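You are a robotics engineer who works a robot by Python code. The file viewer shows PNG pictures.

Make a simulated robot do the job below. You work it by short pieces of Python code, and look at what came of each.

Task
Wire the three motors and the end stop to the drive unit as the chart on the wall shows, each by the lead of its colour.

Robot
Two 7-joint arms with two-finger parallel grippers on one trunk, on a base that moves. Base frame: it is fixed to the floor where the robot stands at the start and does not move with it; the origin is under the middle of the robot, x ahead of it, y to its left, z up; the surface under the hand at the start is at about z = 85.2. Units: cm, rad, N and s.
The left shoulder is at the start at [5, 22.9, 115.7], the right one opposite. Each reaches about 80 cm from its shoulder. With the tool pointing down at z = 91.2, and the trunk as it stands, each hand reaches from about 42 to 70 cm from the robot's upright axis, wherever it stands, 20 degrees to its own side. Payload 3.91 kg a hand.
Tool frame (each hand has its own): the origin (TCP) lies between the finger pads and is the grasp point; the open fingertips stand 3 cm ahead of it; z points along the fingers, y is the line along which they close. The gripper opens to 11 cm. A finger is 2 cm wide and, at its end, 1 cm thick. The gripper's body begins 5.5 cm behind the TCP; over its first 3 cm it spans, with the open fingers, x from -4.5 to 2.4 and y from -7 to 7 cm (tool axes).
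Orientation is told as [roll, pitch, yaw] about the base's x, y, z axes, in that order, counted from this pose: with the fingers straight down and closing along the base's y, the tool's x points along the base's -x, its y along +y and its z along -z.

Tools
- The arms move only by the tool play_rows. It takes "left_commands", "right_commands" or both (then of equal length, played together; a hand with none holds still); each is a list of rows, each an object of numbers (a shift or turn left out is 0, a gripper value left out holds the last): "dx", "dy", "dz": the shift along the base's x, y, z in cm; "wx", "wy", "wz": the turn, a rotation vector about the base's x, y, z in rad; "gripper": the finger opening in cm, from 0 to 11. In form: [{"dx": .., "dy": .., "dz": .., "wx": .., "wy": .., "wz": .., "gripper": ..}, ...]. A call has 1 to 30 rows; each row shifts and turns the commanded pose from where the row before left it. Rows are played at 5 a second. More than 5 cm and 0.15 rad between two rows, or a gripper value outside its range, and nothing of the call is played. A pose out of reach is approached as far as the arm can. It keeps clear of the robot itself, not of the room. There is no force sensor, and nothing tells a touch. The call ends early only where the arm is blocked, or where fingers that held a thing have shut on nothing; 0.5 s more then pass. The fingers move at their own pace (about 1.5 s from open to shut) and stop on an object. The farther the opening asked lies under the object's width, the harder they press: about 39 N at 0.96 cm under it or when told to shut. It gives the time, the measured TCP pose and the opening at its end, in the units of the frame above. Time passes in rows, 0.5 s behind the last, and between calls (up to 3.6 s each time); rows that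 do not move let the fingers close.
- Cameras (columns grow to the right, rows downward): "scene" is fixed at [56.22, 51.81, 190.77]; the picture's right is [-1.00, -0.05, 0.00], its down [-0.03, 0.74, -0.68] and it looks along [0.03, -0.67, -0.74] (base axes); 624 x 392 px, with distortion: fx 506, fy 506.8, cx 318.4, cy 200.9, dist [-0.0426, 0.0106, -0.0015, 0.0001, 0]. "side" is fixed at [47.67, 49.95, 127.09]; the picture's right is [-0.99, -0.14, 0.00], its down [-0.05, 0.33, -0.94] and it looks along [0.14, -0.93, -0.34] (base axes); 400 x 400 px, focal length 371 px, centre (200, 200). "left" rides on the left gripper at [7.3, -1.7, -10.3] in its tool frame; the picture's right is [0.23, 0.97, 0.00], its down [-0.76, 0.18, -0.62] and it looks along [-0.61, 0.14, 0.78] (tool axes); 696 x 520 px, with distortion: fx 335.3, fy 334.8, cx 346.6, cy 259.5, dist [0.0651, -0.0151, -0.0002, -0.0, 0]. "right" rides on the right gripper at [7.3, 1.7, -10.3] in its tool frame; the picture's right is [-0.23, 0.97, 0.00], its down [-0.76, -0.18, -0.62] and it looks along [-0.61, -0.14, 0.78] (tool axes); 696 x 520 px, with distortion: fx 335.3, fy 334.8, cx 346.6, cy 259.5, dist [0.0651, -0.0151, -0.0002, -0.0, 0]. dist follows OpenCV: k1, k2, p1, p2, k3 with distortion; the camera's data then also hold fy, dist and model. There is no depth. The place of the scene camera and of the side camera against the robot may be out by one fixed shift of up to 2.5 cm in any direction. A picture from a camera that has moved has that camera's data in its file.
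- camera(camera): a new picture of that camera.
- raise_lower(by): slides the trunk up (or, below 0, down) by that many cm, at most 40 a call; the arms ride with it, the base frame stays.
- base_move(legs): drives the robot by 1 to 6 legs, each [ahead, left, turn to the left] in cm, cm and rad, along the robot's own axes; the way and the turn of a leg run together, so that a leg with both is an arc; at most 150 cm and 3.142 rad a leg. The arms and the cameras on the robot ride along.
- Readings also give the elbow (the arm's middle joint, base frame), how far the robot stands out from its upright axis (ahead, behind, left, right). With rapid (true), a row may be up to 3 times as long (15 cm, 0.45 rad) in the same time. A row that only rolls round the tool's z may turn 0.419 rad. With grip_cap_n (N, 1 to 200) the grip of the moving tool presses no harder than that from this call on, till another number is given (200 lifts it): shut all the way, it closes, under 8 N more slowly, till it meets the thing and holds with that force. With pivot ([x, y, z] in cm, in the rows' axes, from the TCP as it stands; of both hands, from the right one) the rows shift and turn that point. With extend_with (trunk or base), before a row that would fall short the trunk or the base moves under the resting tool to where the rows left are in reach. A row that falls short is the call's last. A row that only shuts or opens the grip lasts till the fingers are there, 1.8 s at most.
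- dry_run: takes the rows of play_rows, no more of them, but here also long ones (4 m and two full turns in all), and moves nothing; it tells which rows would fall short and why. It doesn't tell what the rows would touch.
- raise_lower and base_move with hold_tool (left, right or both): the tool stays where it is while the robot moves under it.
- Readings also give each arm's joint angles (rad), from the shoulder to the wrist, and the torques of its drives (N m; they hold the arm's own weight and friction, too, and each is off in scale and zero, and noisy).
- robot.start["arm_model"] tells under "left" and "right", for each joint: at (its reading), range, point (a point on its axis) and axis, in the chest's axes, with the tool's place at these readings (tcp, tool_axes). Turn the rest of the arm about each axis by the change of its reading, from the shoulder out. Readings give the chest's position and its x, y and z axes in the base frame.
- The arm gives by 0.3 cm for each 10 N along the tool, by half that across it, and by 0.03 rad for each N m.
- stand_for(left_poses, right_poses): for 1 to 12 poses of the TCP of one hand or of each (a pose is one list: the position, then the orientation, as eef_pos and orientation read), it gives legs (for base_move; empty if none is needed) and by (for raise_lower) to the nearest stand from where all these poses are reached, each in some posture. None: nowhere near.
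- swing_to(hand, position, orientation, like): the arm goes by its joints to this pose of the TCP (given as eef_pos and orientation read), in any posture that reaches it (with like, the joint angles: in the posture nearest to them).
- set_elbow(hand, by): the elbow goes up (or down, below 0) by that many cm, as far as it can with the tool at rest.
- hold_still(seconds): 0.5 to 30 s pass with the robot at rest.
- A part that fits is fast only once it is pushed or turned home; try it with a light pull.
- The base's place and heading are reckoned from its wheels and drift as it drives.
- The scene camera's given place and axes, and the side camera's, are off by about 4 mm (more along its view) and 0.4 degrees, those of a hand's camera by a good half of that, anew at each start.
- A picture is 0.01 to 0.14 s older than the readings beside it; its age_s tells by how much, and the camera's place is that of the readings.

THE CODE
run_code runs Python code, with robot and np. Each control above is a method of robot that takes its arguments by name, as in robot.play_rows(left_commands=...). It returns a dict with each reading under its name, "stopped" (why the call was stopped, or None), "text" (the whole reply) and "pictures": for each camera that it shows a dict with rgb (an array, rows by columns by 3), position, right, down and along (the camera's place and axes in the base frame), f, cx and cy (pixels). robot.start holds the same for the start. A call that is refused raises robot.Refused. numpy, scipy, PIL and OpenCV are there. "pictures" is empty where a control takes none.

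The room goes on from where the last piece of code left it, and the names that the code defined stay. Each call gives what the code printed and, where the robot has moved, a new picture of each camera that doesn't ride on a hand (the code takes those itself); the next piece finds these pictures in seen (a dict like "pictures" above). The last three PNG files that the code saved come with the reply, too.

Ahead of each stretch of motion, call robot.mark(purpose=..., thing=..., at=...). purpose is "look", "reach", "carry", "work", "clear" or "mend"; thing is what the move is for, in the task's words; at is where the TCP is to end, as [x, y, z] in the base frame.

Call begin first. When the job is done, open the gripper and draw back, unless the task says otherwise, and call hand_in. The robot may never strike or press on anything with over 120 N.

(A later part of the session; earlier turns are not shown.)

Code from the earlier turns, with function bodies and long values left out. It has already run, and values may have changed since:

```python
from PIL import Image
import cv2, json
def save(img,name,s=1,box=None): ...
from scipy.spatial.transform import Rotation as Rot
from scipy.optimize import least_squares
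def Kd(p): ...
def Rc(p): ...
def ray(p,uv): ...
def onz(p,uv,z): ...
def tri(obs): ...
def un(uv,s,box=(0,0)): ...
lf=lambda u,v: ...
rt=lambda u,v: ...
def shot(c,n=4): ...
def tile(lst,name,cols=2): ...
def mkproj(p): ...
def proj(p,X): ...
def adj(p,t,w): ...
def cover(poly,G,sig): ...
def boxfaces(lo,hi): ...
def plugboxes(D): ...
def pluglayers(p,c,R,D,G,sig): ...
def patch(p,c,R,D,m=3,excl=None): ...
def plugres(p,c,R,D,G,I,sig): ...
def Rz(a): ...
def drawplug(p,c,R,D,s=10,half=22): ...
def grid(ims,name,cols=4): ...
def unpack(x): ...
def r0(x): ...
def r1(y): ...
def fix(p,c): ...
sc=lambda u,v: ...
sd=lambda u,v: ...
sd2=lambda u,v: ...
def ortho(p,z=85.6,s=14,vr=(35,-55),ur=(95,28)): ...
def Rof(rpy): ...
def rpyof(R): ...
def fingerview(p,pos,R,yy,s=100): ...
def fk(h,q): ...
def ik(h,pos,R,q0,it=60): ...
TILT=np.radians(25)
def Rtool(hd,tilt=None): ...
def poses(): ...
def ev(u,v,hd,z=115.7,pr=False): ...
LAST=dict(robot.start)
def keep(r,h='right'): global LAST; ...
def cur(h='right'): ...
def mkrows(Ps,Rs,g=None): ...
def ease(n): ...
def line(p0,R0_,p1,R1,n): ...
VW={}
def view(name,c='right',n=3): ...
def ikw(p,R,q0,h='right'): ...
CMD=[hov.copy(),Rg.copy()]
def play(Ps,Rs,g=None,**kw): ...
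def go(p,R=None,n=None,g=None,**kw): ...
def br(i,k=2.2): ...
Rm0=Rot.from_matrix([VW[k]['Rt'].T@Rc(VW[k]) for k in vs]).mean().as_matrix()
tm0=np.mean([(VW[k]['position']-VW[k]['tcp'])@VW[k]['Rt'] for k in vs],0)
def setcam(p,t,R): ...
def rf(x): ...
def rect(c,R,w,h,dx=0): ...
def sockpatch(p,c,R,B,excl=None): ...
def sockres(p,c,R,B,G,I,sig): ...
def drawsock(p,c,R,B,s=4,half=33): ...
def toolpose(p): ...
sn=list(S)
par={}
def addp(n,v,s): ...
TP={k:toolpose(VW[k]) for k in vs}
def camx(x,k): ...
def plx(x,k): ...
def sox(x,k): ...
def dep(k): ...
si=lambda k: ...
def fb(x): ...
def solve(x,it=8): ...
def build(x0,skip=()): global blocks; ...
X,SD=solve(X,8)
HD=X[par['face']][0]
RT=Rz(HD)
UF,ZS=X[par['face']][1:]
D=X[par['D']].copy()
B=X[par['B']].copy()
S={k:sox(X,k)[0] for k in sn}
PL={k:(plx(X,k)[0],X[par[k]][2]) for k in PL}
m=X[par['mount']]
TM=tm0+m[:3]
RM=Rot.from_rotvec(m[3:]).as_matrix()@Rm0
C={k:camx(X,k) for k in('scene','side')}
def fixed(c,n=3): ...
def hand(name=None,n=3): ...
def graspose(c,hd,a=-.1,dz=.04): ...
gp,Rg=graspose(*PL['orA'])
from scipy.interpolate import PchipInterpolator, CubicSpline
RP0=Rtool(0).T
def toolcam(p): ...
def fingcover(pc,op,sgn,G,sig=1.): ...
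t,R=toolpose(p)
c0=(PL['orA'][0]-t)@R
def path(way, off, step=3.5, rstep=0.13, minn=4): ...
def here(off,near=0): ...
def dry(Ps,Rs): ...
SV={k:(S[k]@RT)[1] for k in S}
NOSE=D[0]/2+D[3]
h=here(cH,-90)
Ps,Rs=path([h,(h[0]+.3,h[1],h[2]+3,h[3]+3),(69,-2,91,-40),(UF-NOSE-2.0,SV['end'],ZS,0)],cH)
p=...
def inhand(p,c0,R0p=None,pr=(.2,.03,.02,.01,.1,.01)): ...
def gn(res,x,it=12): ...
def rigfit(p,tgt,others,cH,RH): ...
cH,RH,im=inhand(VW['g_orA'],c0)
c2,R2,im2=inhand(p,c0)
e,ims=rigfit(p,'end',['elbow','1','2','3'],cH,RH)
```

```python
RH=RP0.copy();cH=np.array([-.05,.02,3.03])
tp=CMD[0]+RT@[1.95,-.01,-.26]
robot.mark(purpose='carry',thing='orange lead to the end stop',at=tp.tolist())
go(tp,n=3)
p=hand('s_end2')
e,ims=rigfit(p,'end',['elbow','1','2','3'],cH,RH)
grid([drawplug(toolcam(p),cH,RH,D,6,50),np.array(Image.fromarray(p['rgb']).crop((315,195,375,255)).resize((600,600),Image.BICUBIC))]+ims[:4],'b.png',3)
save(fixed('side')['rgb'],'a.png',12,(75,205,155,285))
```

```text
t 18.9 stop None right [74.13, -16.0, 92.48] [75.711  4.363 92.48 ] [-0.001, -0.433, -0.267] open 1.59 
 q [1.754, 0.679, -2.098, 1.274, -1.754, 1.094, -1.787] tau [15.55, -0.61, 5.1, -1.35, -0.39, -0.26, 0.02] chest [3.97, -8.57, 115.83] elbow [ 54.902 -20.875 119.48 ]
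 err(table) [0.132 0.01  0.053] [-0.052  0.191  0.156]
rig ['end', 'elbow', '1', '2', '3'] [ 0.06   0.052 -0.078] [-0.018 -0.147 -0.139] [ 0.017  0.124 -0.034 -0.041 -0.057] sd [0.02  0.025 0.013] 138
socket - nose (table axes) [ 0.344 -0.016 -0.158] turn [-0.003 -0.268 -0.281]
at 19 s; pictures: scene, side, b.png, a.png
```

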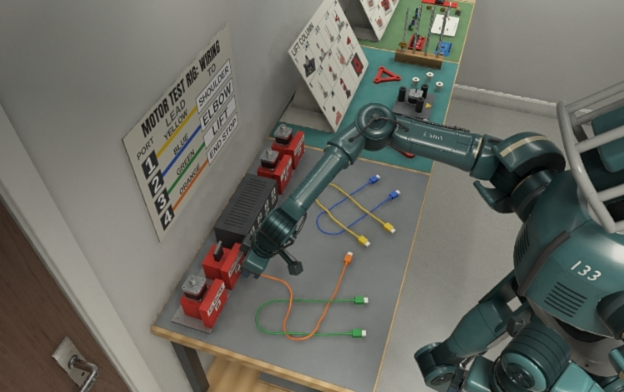

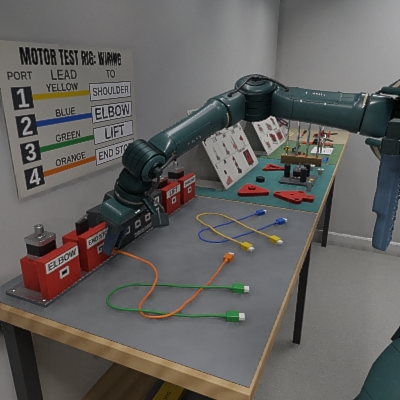

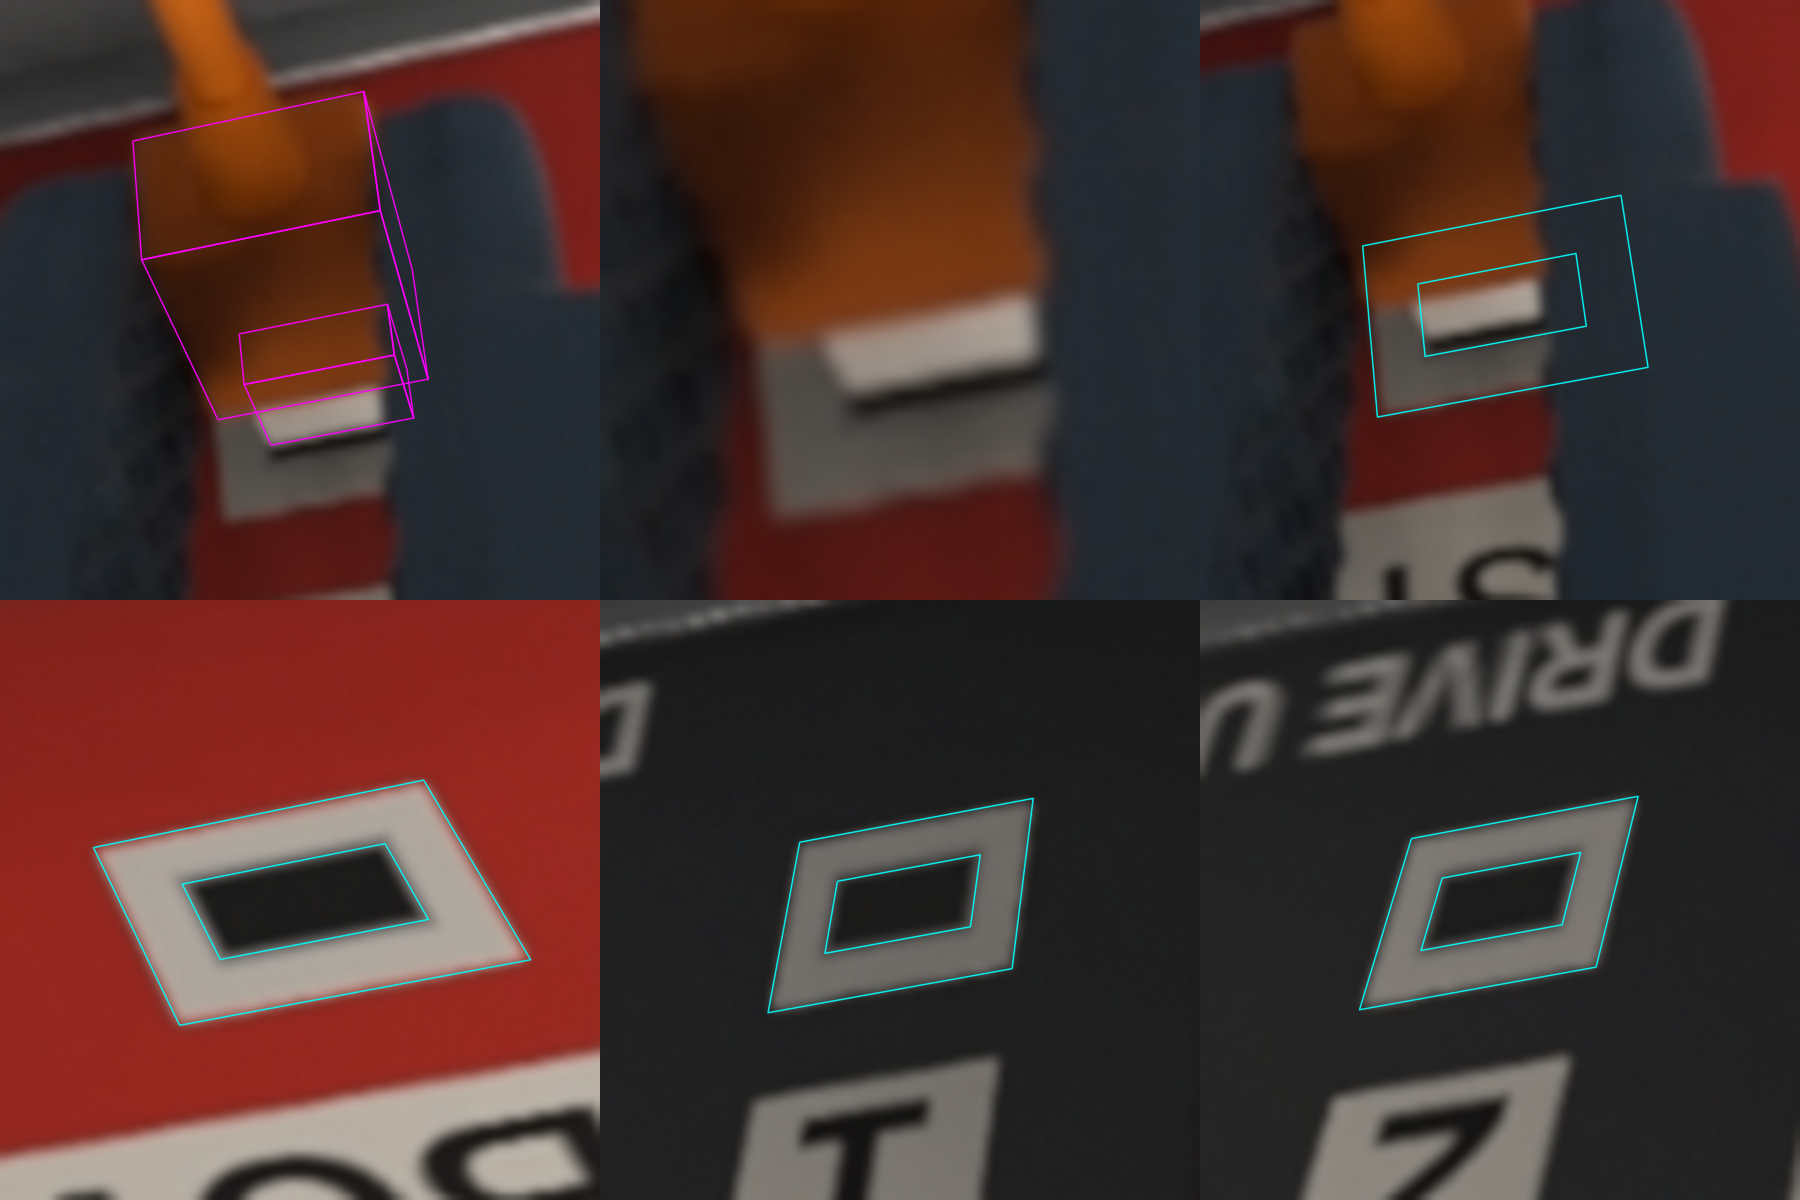

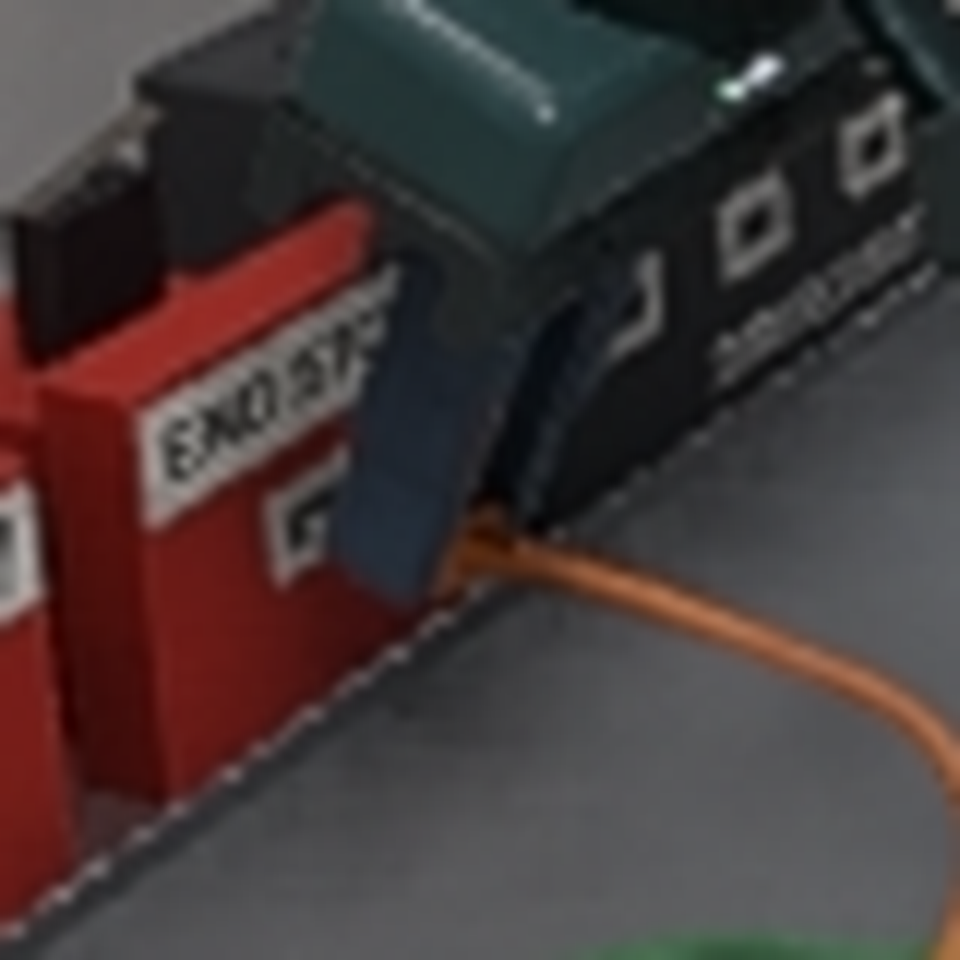

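```python
def steps(lst,g=None,**kw):
    Ps=[CMD[0].copy()]
    for d in lst: Ps.append(Ps[-1]+RT@np.array(d,float))
    return play(Ps,[CMD[1]]*len(Ps),g,**kw)
def force(tau0):
    q=np.array(LAST['right_joint angles']);pp,Rq,pts,axs=fk('right',q);pp=pp+Rq[:,2]*3;J=np.cross(axs,pp-pts)/100
    F=np.linalg.lstsq(J,np.array(LAST['right_joint torques'])-tau0,rcond=None)[0];F=(np.array(LAST['chest axes']).T@F)@RT;print('force est',F);return F
def check(tgt,others,name=None):
    p=hand(name);c2,R2,im2=inhand(p,cH);e,ims=rigfit(p,tgt,others,cH,RH)
    u,v=proj(C['side'],S[tgt])[0].astype(int)
    grid([drawplug(toolcam(p),cH,RH,D,6,50),np.array(Image.fromarray(p['rgb']).crop((315,195,375,255)).resize((600,600),Image.BICUBIC)),np.array(Image.fromarray(fixed('side')['rgb']).crop((u-25,v-30,u+35,v+30)).resize((600,600),Image.BICUBIC))]+ims[:3],'b.png',3)
    return e
tau0=np.array(LAST['right_joint torques'])
robot.mark(purpose='work',thing='orange plug into the end stop',at=(CMD[0]+RT@[1.5,0,-.12]).tolist())
steps([(.1,-.016,-.13),(.15,0,0),(.25,0,0),(.3,0,0),(.3,0,0),(.25,0,0),(.15,0,0)]);force(tau0)
e=check('end',['elbow','1','2','3'])
```

```text
t 20.5 stop None right [74.98, -16.14, 92.42] [76.568  4.455 92.42 ] [-0.002, -0.422, -0.267] open 1.59 
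 q [1.735, 0.661, -2.082, 1.208, -1.721, 1.091, -1.845] tau [17.62, 0.82, 5.41, -5.96, -2.06, -1.07, -0.06] chest [3.68, -8.56, 115.69] elbow [ 54.956 -20.508 119.08 ]
 err(table) [-0.511  0.118  0.123] [-0.105  0.821  0.132]
force est [13.838  3.168 -1.863]
in hand [-0.058  0.048  3.031] d(plug axes) [0.008 0.028 0.003] rot [-0.381  1.166 -0.28 ] sd [0.032 0.013 0.019 0.009 0.01  0.007] 59
rig ['end', 'elbow', '1', '2', '3'] [ 0.086  0.012 -0.102] [-0.078 -0.183 -0.169] [-0.     0.133 -0.033 -0.039 -0.058] sd [0.018 0.027 0.013] 146
socket - nose (table axes) [-0.464 -0.093 -0.094] turn [ 0.036 -1.023 -0.285]
at 21 s; pictures: scene, side, b.png
```

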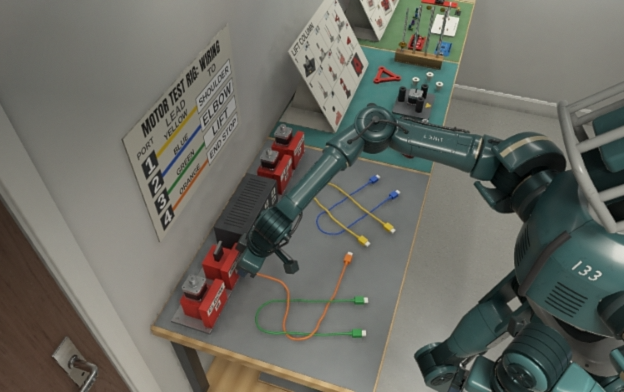

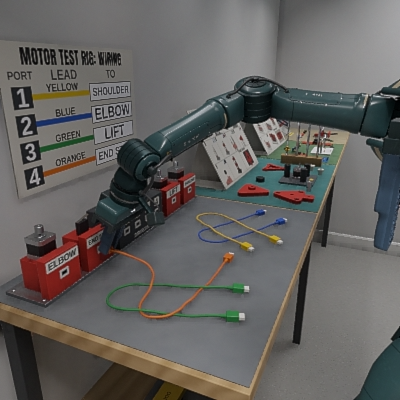

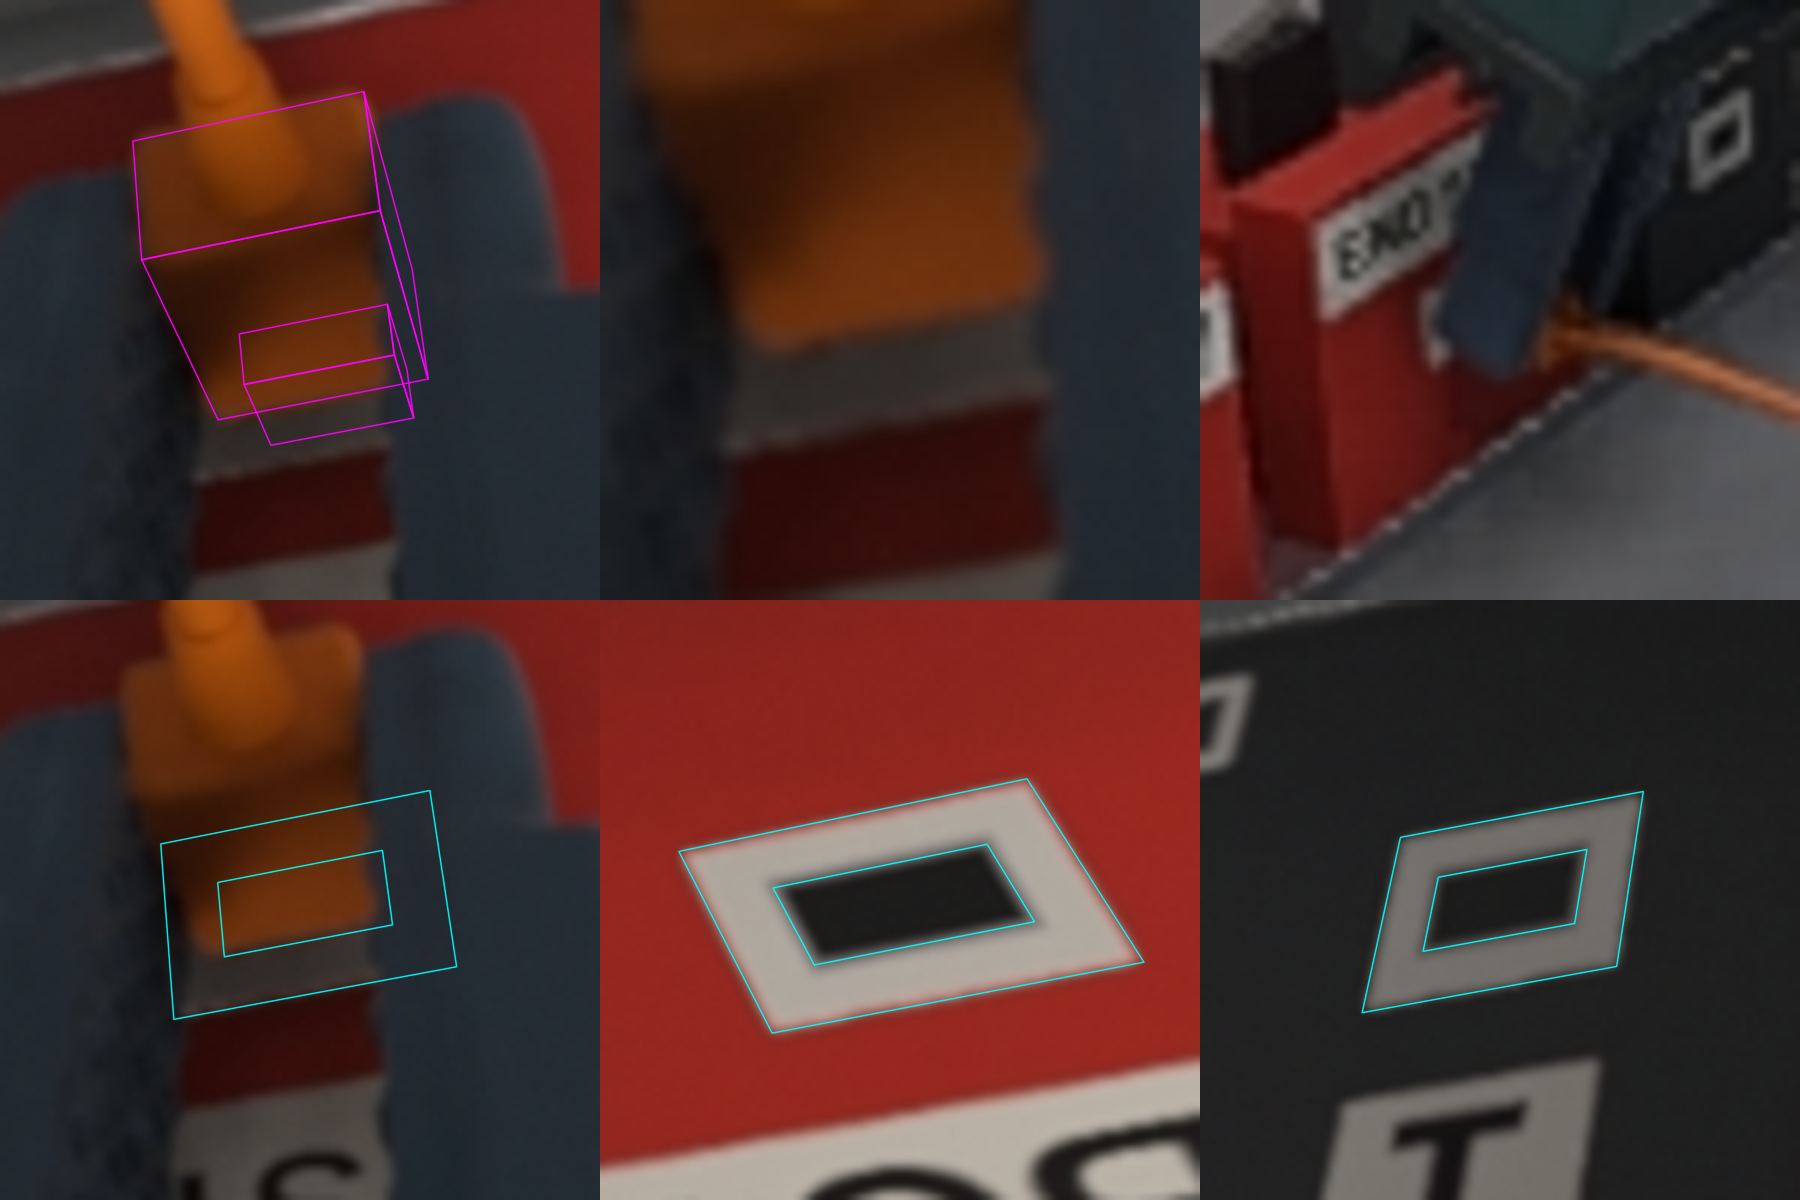

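```python
robot.mark(purpose='work',thing='orange plug into the end stop',at=(CMD[0]+RT@[.1,0,0]).tolist())
steps([(.2,-.05,-.04),(.2,-.04,-.03),(.2,0,0)]);force(tau0)
e=check('end',['elbow','1','2','3'])
```

```text
t 21.3 stop None right [75.39, -16.21, 92.4] [76.982  4.497 92.4  ] [0.0, -0.423, -0.263] open 1.59 
 q [1.73, 0.66, -2.079, 1.189, -1.716, 1.084, -1.862] tau [16.45, 2.43, 4.03, -6.69, -2.4, -0.88, 0.04] chest [3.67, -8.53, 115.69] elbow [ 54.851 -20.464 118.76 ]
 err(table) [-0.698  0.25   0.173] [-0.003  0.764  0.409]
force est [16.194  1.236 -4.19 ]
in hand [-0.058  0.046  3.03 ] d(plug axes) [0.007 0.026 0.003] rot [-0.566  1.196 -0.327] sd [0.032 0.013 0.019 0.009 0.01  0.007] 72
rig ['end', 'elbow', '1', '2', '3'] [ 0.113  0.097 -0.07 ] [-0.131 -0.17  -0.121] [-0.     0.142 -0.032 -0.038 -0.057] sd [0.018 0.027 0.013] 149
socket - nose (table axes) [-0.855 -0.099 -0.088] turn [-0.107 -0.955 -0.51 ]
at 21 s; pictures: scene, side, b.png
```

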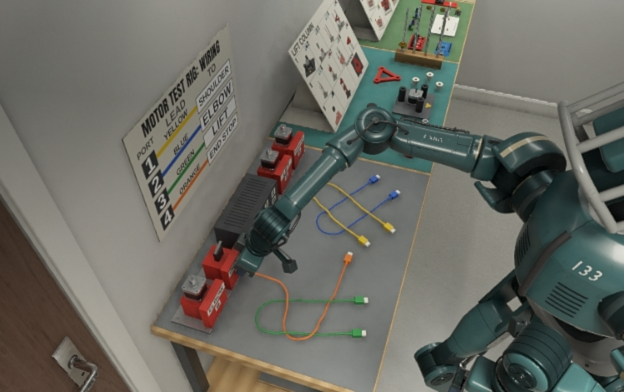

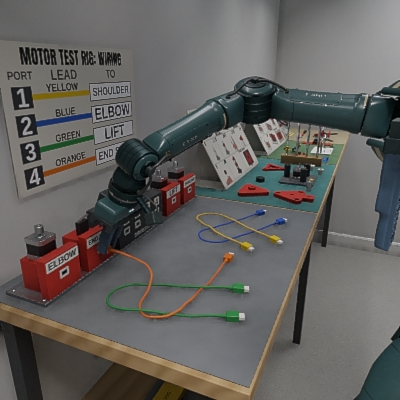

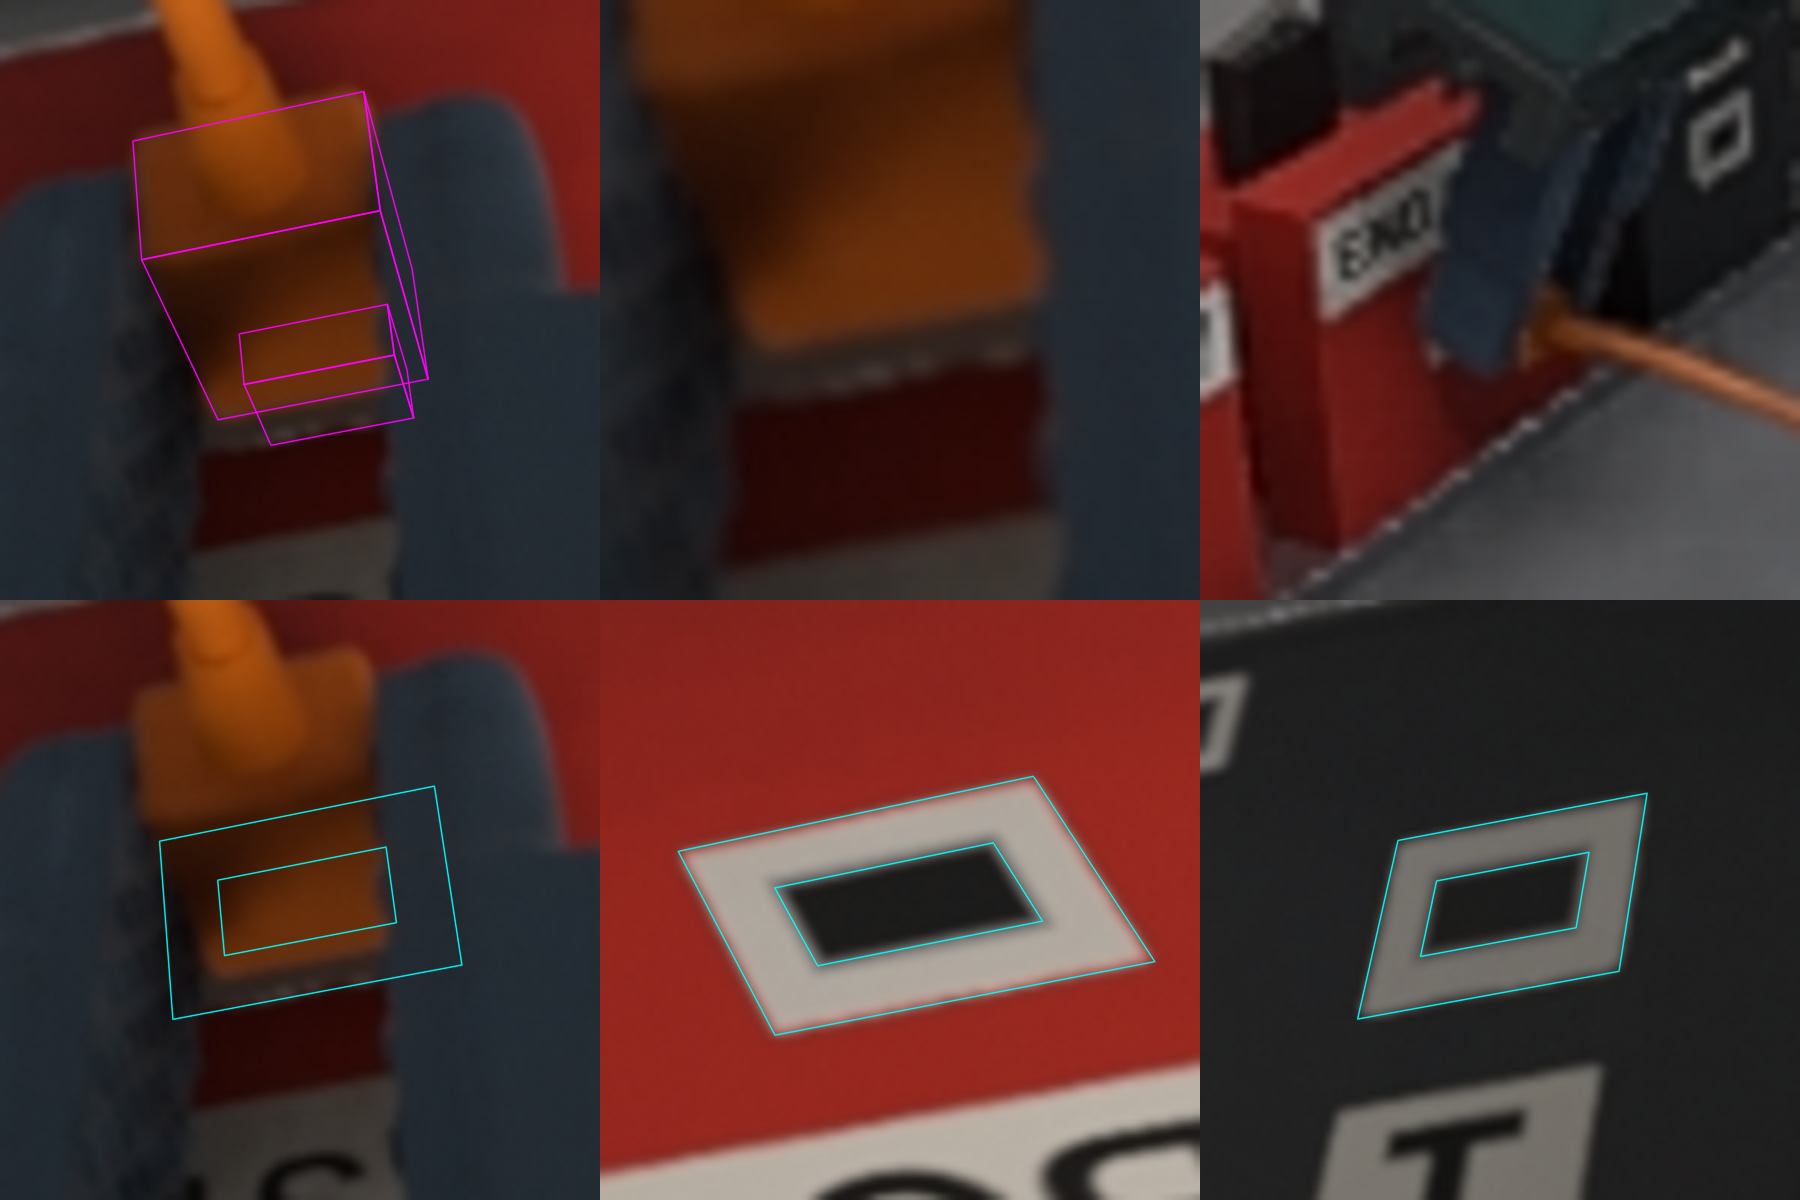

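```python
steps([(.2,0.03,0.03),(.2,0.02,0.02)]);force(tau0)
e=check('end',['elbow','1','2','3'])
```

```text
t 21.9 stop None right [75.42, -16.21, 92.43] [77.011  4.505 92.43 ] [-0.002, -0.413, -0.26] open 1.59 
 q [1.724, 0.654, -2.075, 1.173, -1.702, 1.091, -1.881] tau [19.18, 3.63, 4.68, -8.87, -3.33, -1.59, -0.04] chest [3.65, -8.37, 115.6] elbow [ 54.915 -20.436 118.81 ]
 err(table) [-1.069  0.208  0.153] [-0.111  1.336  0.534]
force est [21.984  1.724 -1.749]
in hand [-0.07   0.044  3.035] d(plug axes) [0.021 0.024 0.004] rot [-0.555  2.101 -0.371] sd [0.032 0.013 0.019 0.009 0.01  0.007] 68
rig ['end', 'elbow', '1', '2', '3'] [ 0.031  0.107 -0.084] [-0.119 -0.148 -0.048] [ 0.     0.143 -0.035 -0.038 -0.052] sd [0.017 0.027 0.013] 148
socket - nose (table axes) [-0.858 -0.1   -0.086] turn [ 0.03  -1.448 -0.566]
at 22 s; pictures: scene, side, b.png
```

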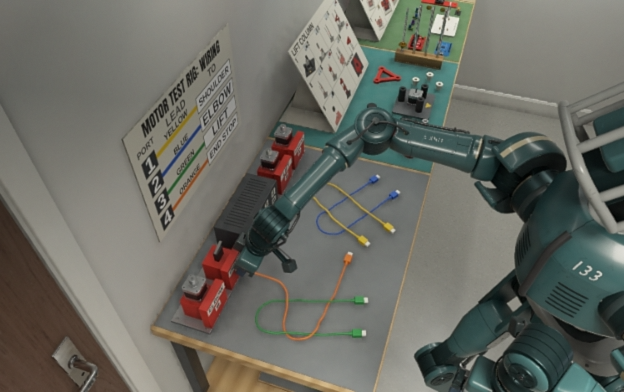

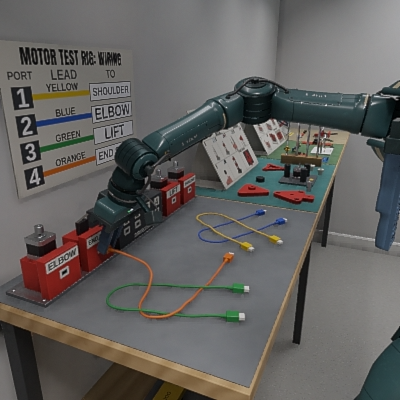

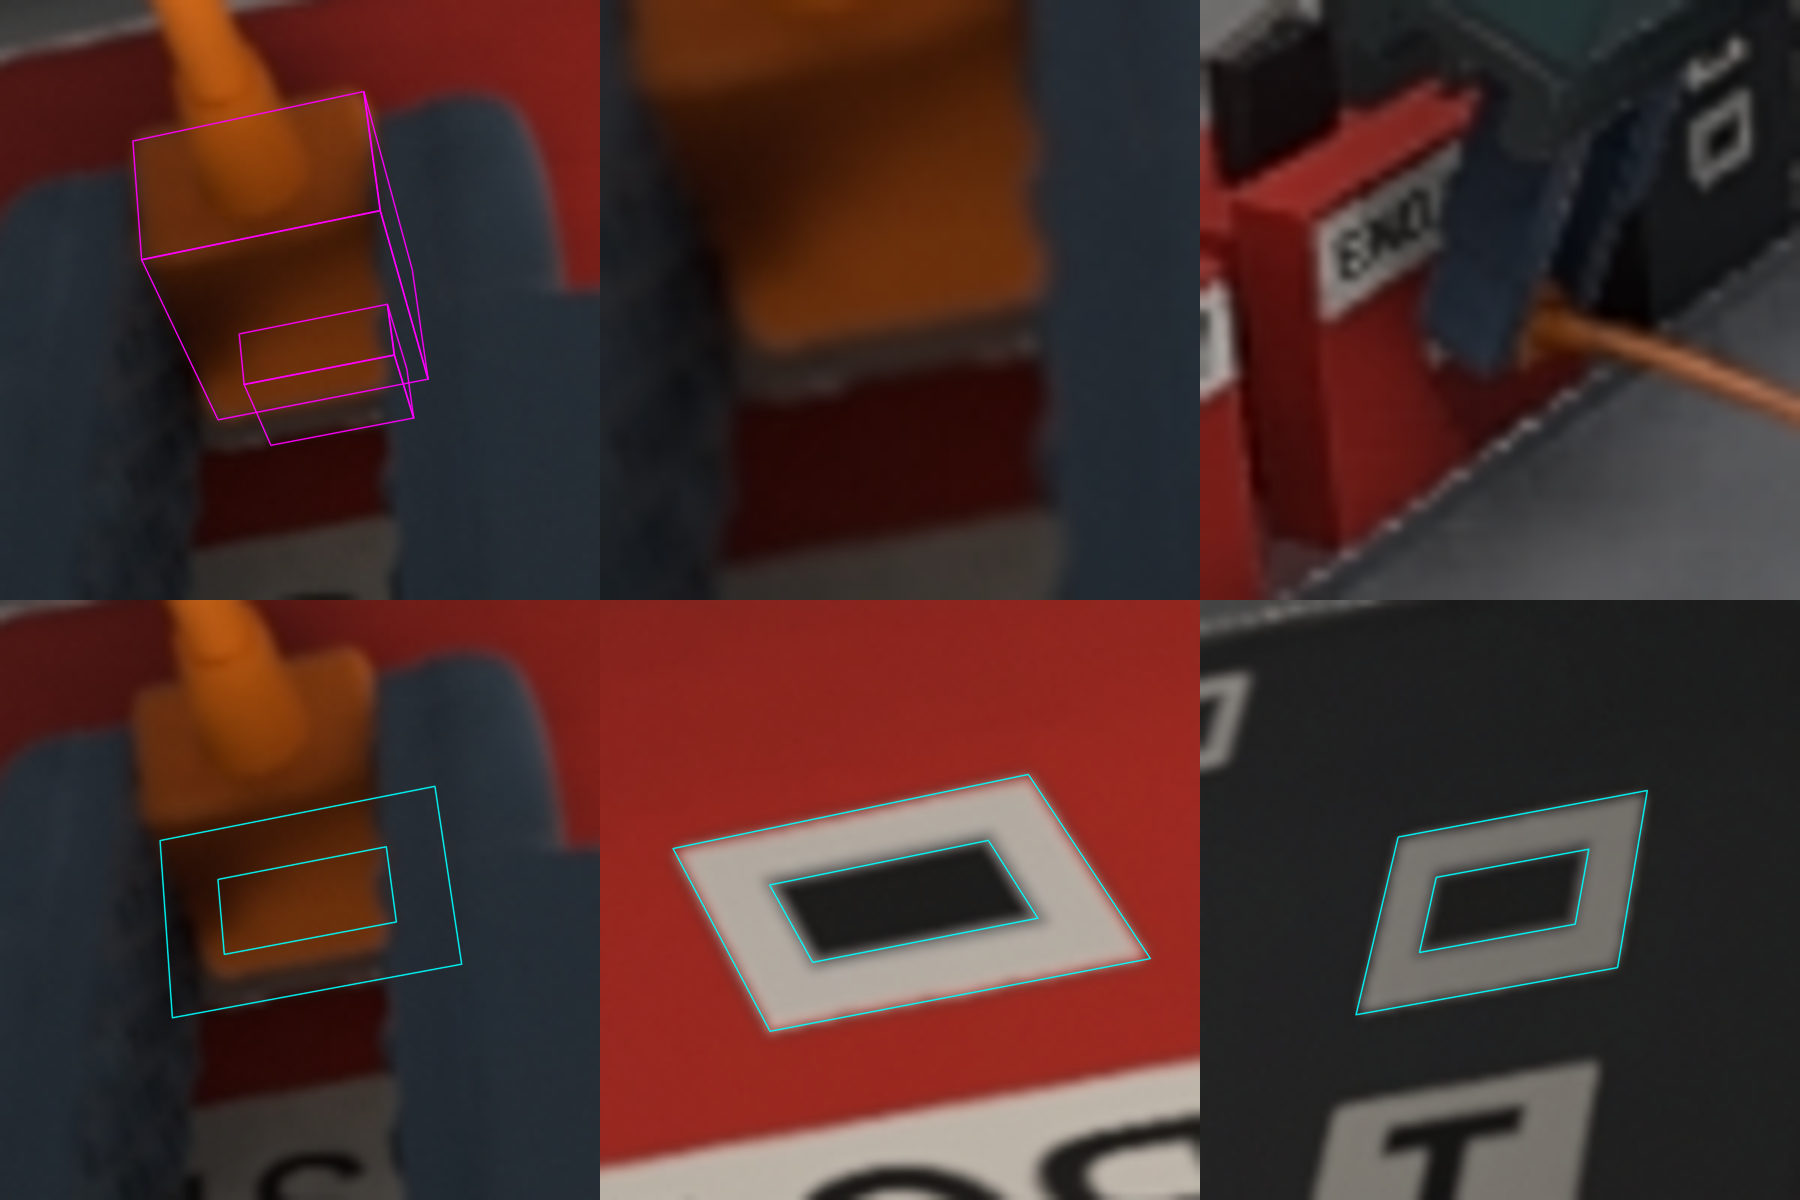

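```python
robot.mark(purpose='work',thing='light pull on the orange plug in the end stop',at=cur()[0].tolist())
steps([(-.7,0,0),(-.6,0,0),(-.3,0,0)]);force(tau0)
e=check('end',['elbow','1','2','3'])
```

```text
t 22.8 stop None right [75.26, -16.21, 92.45] [76.856  4.463 92.45 ] [0.008, -0.447, -0.267] open 1.59 
 q [1.761, 0.665, -2.126, 1.236, -1.733, 1.059, -1.81] tau [13.71, -1.52, 4.47, 0.07, 0.89, 0.98, 0.05] chest [4.03, -8.5, 115.58] elbow [ 55.106 -20.975 119.39 ]
 err(table) [0.377 0.166 0.173] [ 0.415 -0.611  0.376]
force est [-6.296 -1.992 -0.352]
in hand [-0.018  0.046  3.015] d(plug axes) [-0.036  0.026  0.   ] rot [-0.492 -1.976 -0.212] sd [0.032 0.013 0.019 0.009 0.011 0.007] 71
rig ['end', 'elbow', '1', '2', '3'] [ 0.09   0.108 -0.057] [-0.047 -0.191 -0.087] [ 0.     0.156 -0.035 -0.042 -0.061] sd [0.018 0.026 0.012] 166
socket - nose (table axes) [-0.781 -0.073 -0.109] turn [-0.414  0.446 -0.487]
at 23 s; pictures: scene, side, b.png
```

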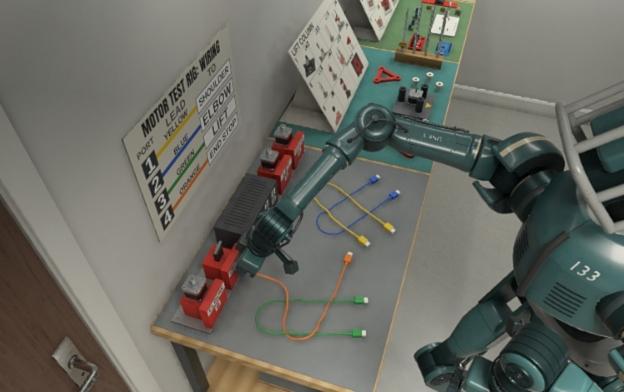

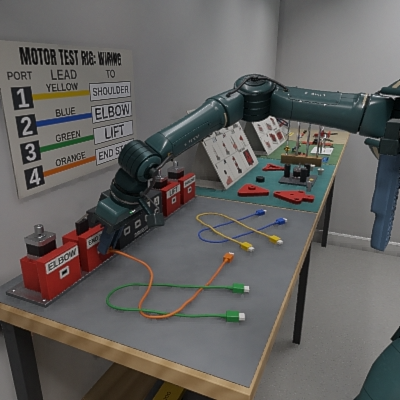

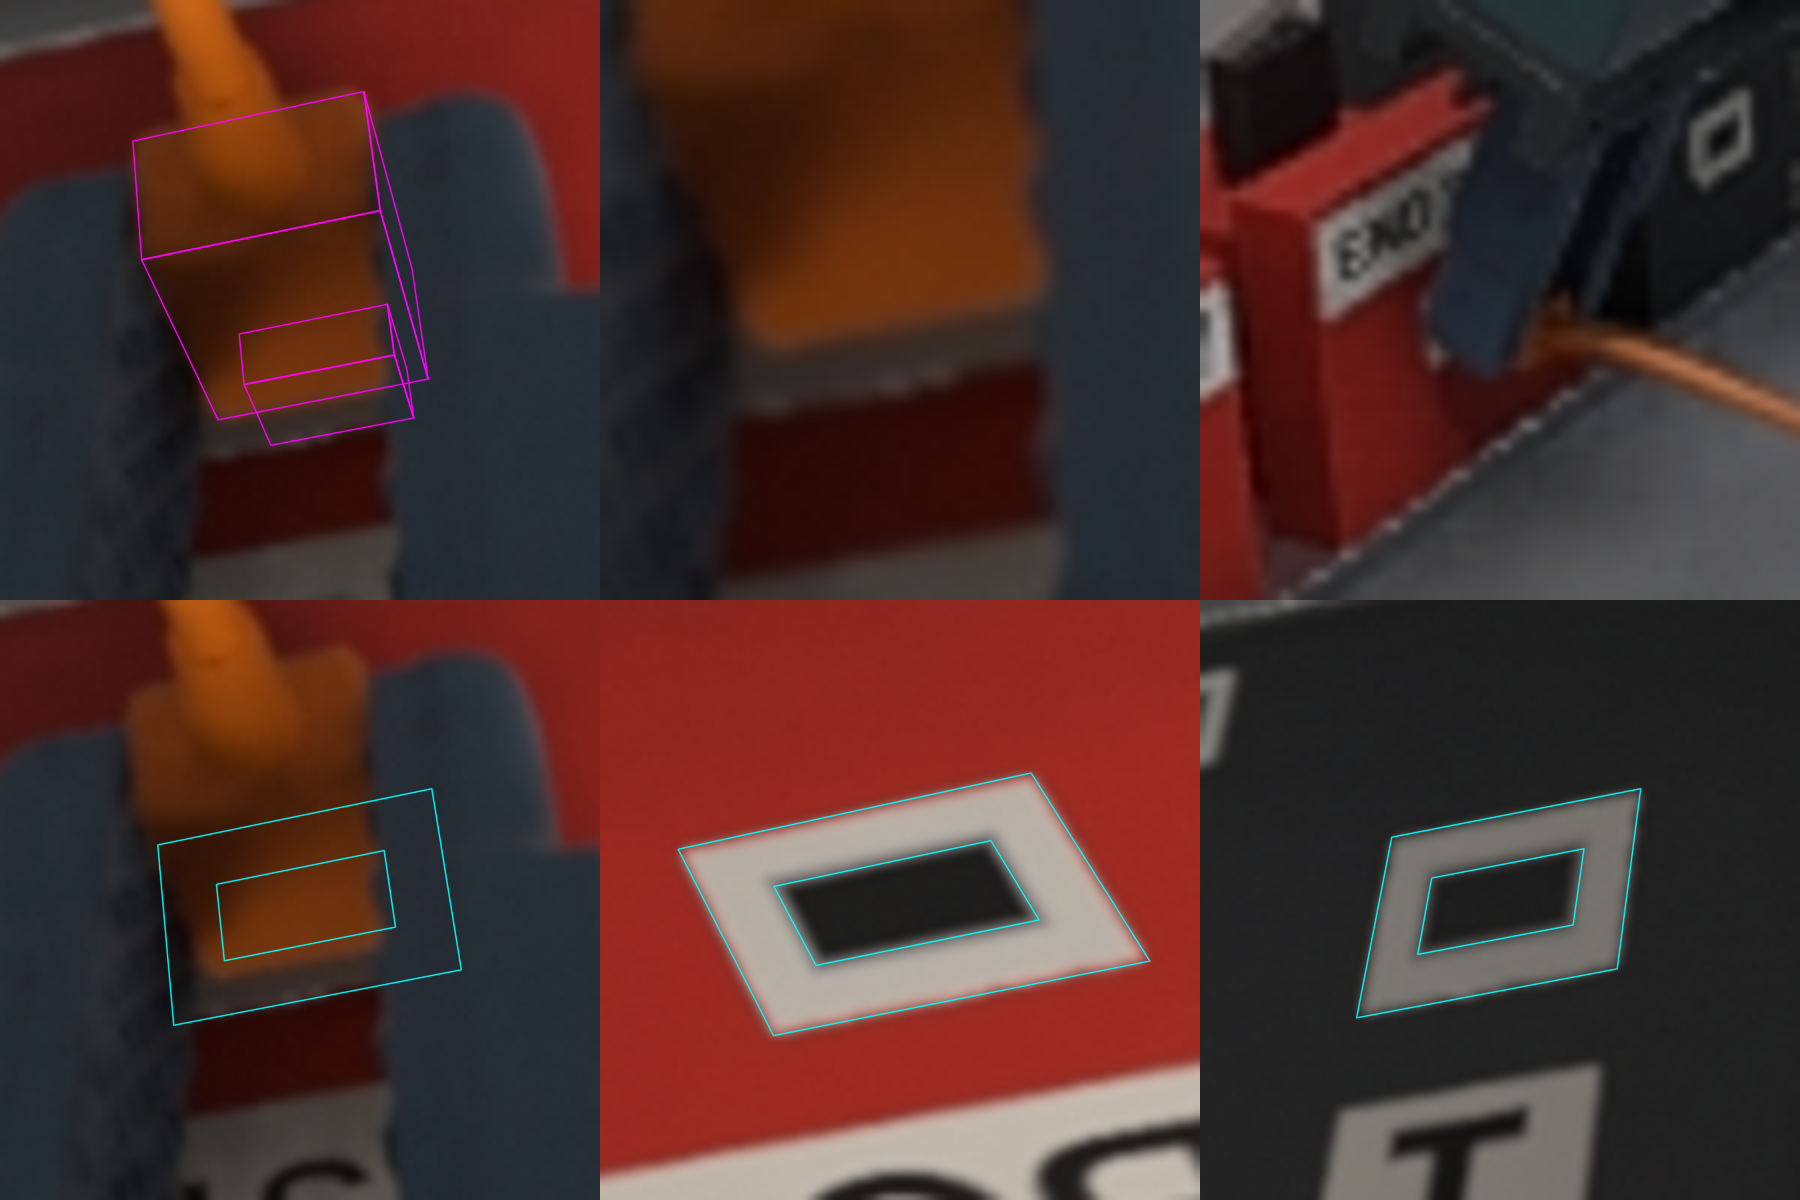

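```python
robot.mark(purpose='clear',thing='orange plug in the end stop',at=cur()[0].tolist())
steps([(.4,.1,.1),(0,0,0)],[0,3.0])
CMD[0]=CMD[0]+RT@[.13,-.04,0]
p=hand('seat_end');save(p['rgb'],'a.png',6,(260,150,420,290))
S['elbow']=S['elbow']+RT[:,1]*.17;S['end']=S['end']+RT[:,1]*.06;SV={k:(S[k]@RT)[1] for k in S}
def locate(views,c,hd,free=False,m=4):
    x=np.r_[c,0,0,hd];ix=[0,1,2,3,4,5] if free else [0,1,5]
    def po(y): z=x.copy();z[ix]=y;return z[:3],Rot.from_euler('xyz',z[3:]).as_matrix()
    for k in(2,1,1):
        PT=[patch(p,*po(x[ix]),D,m) for p in views];sg=[{506.:.67,371.:.45}.get(p['f'],1.) for p in views]
        s=least_squares(lambda y:np.concatenate([plugres(p,*po(y),D,G,I,max(s_,.6*k) if k>1 else s_)/50 for p,(G,I),s_ in zip(views,PT,sg)]),x[ix],x_scale=np.array([1,1,1,.5,.5,.5])[ix],max_nfev=20);x[ix]=s.x
    print('plug at',x[:3]@RT,'heading',np.degrees(x[5]-HD),'roll,pitch',np.degrees(x[3:5]),round(s.cost,1))
    return x,[drawplug(p,*po(x[ix]),D,*((4,50) if p['f']<340 else (10,20))) for p in views]
F=[fixed('scene'),fixed('side')]
x,ims=locate(F,*PL['grA']);print(PL['grA'][0]@RT);grid(ims,'b.png')
save(ortho(F[0]),'c.png')
```

```text
t 23.4 stop None right [75.26, -16.2, 92.42] [76.854  4.472 92.42 ] [0.003, -0.436, -0.269] open 2.96 
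 q [1.754, 0.658, -2.121, 1.216, -1.716, 1.066, -1.827] tau [15.1, -0.79, 5.31, -1.27, -0.32, -0.16, 0.0] chest [3.86, -8.53, 115.59] elbow [ 54.696 -20.507 118.92 ]
 err(table) [-0.025  0.075  0.043] [0.156 0.019 0.138]
plug at [49.86   1.272 85.823] heading 200.71620509741533 roll,pitch [0. 0.] 25.1
[49.827  1.269 85.823]
at 23 s; pictures: scene, side, a.png, b.png, c.png
```

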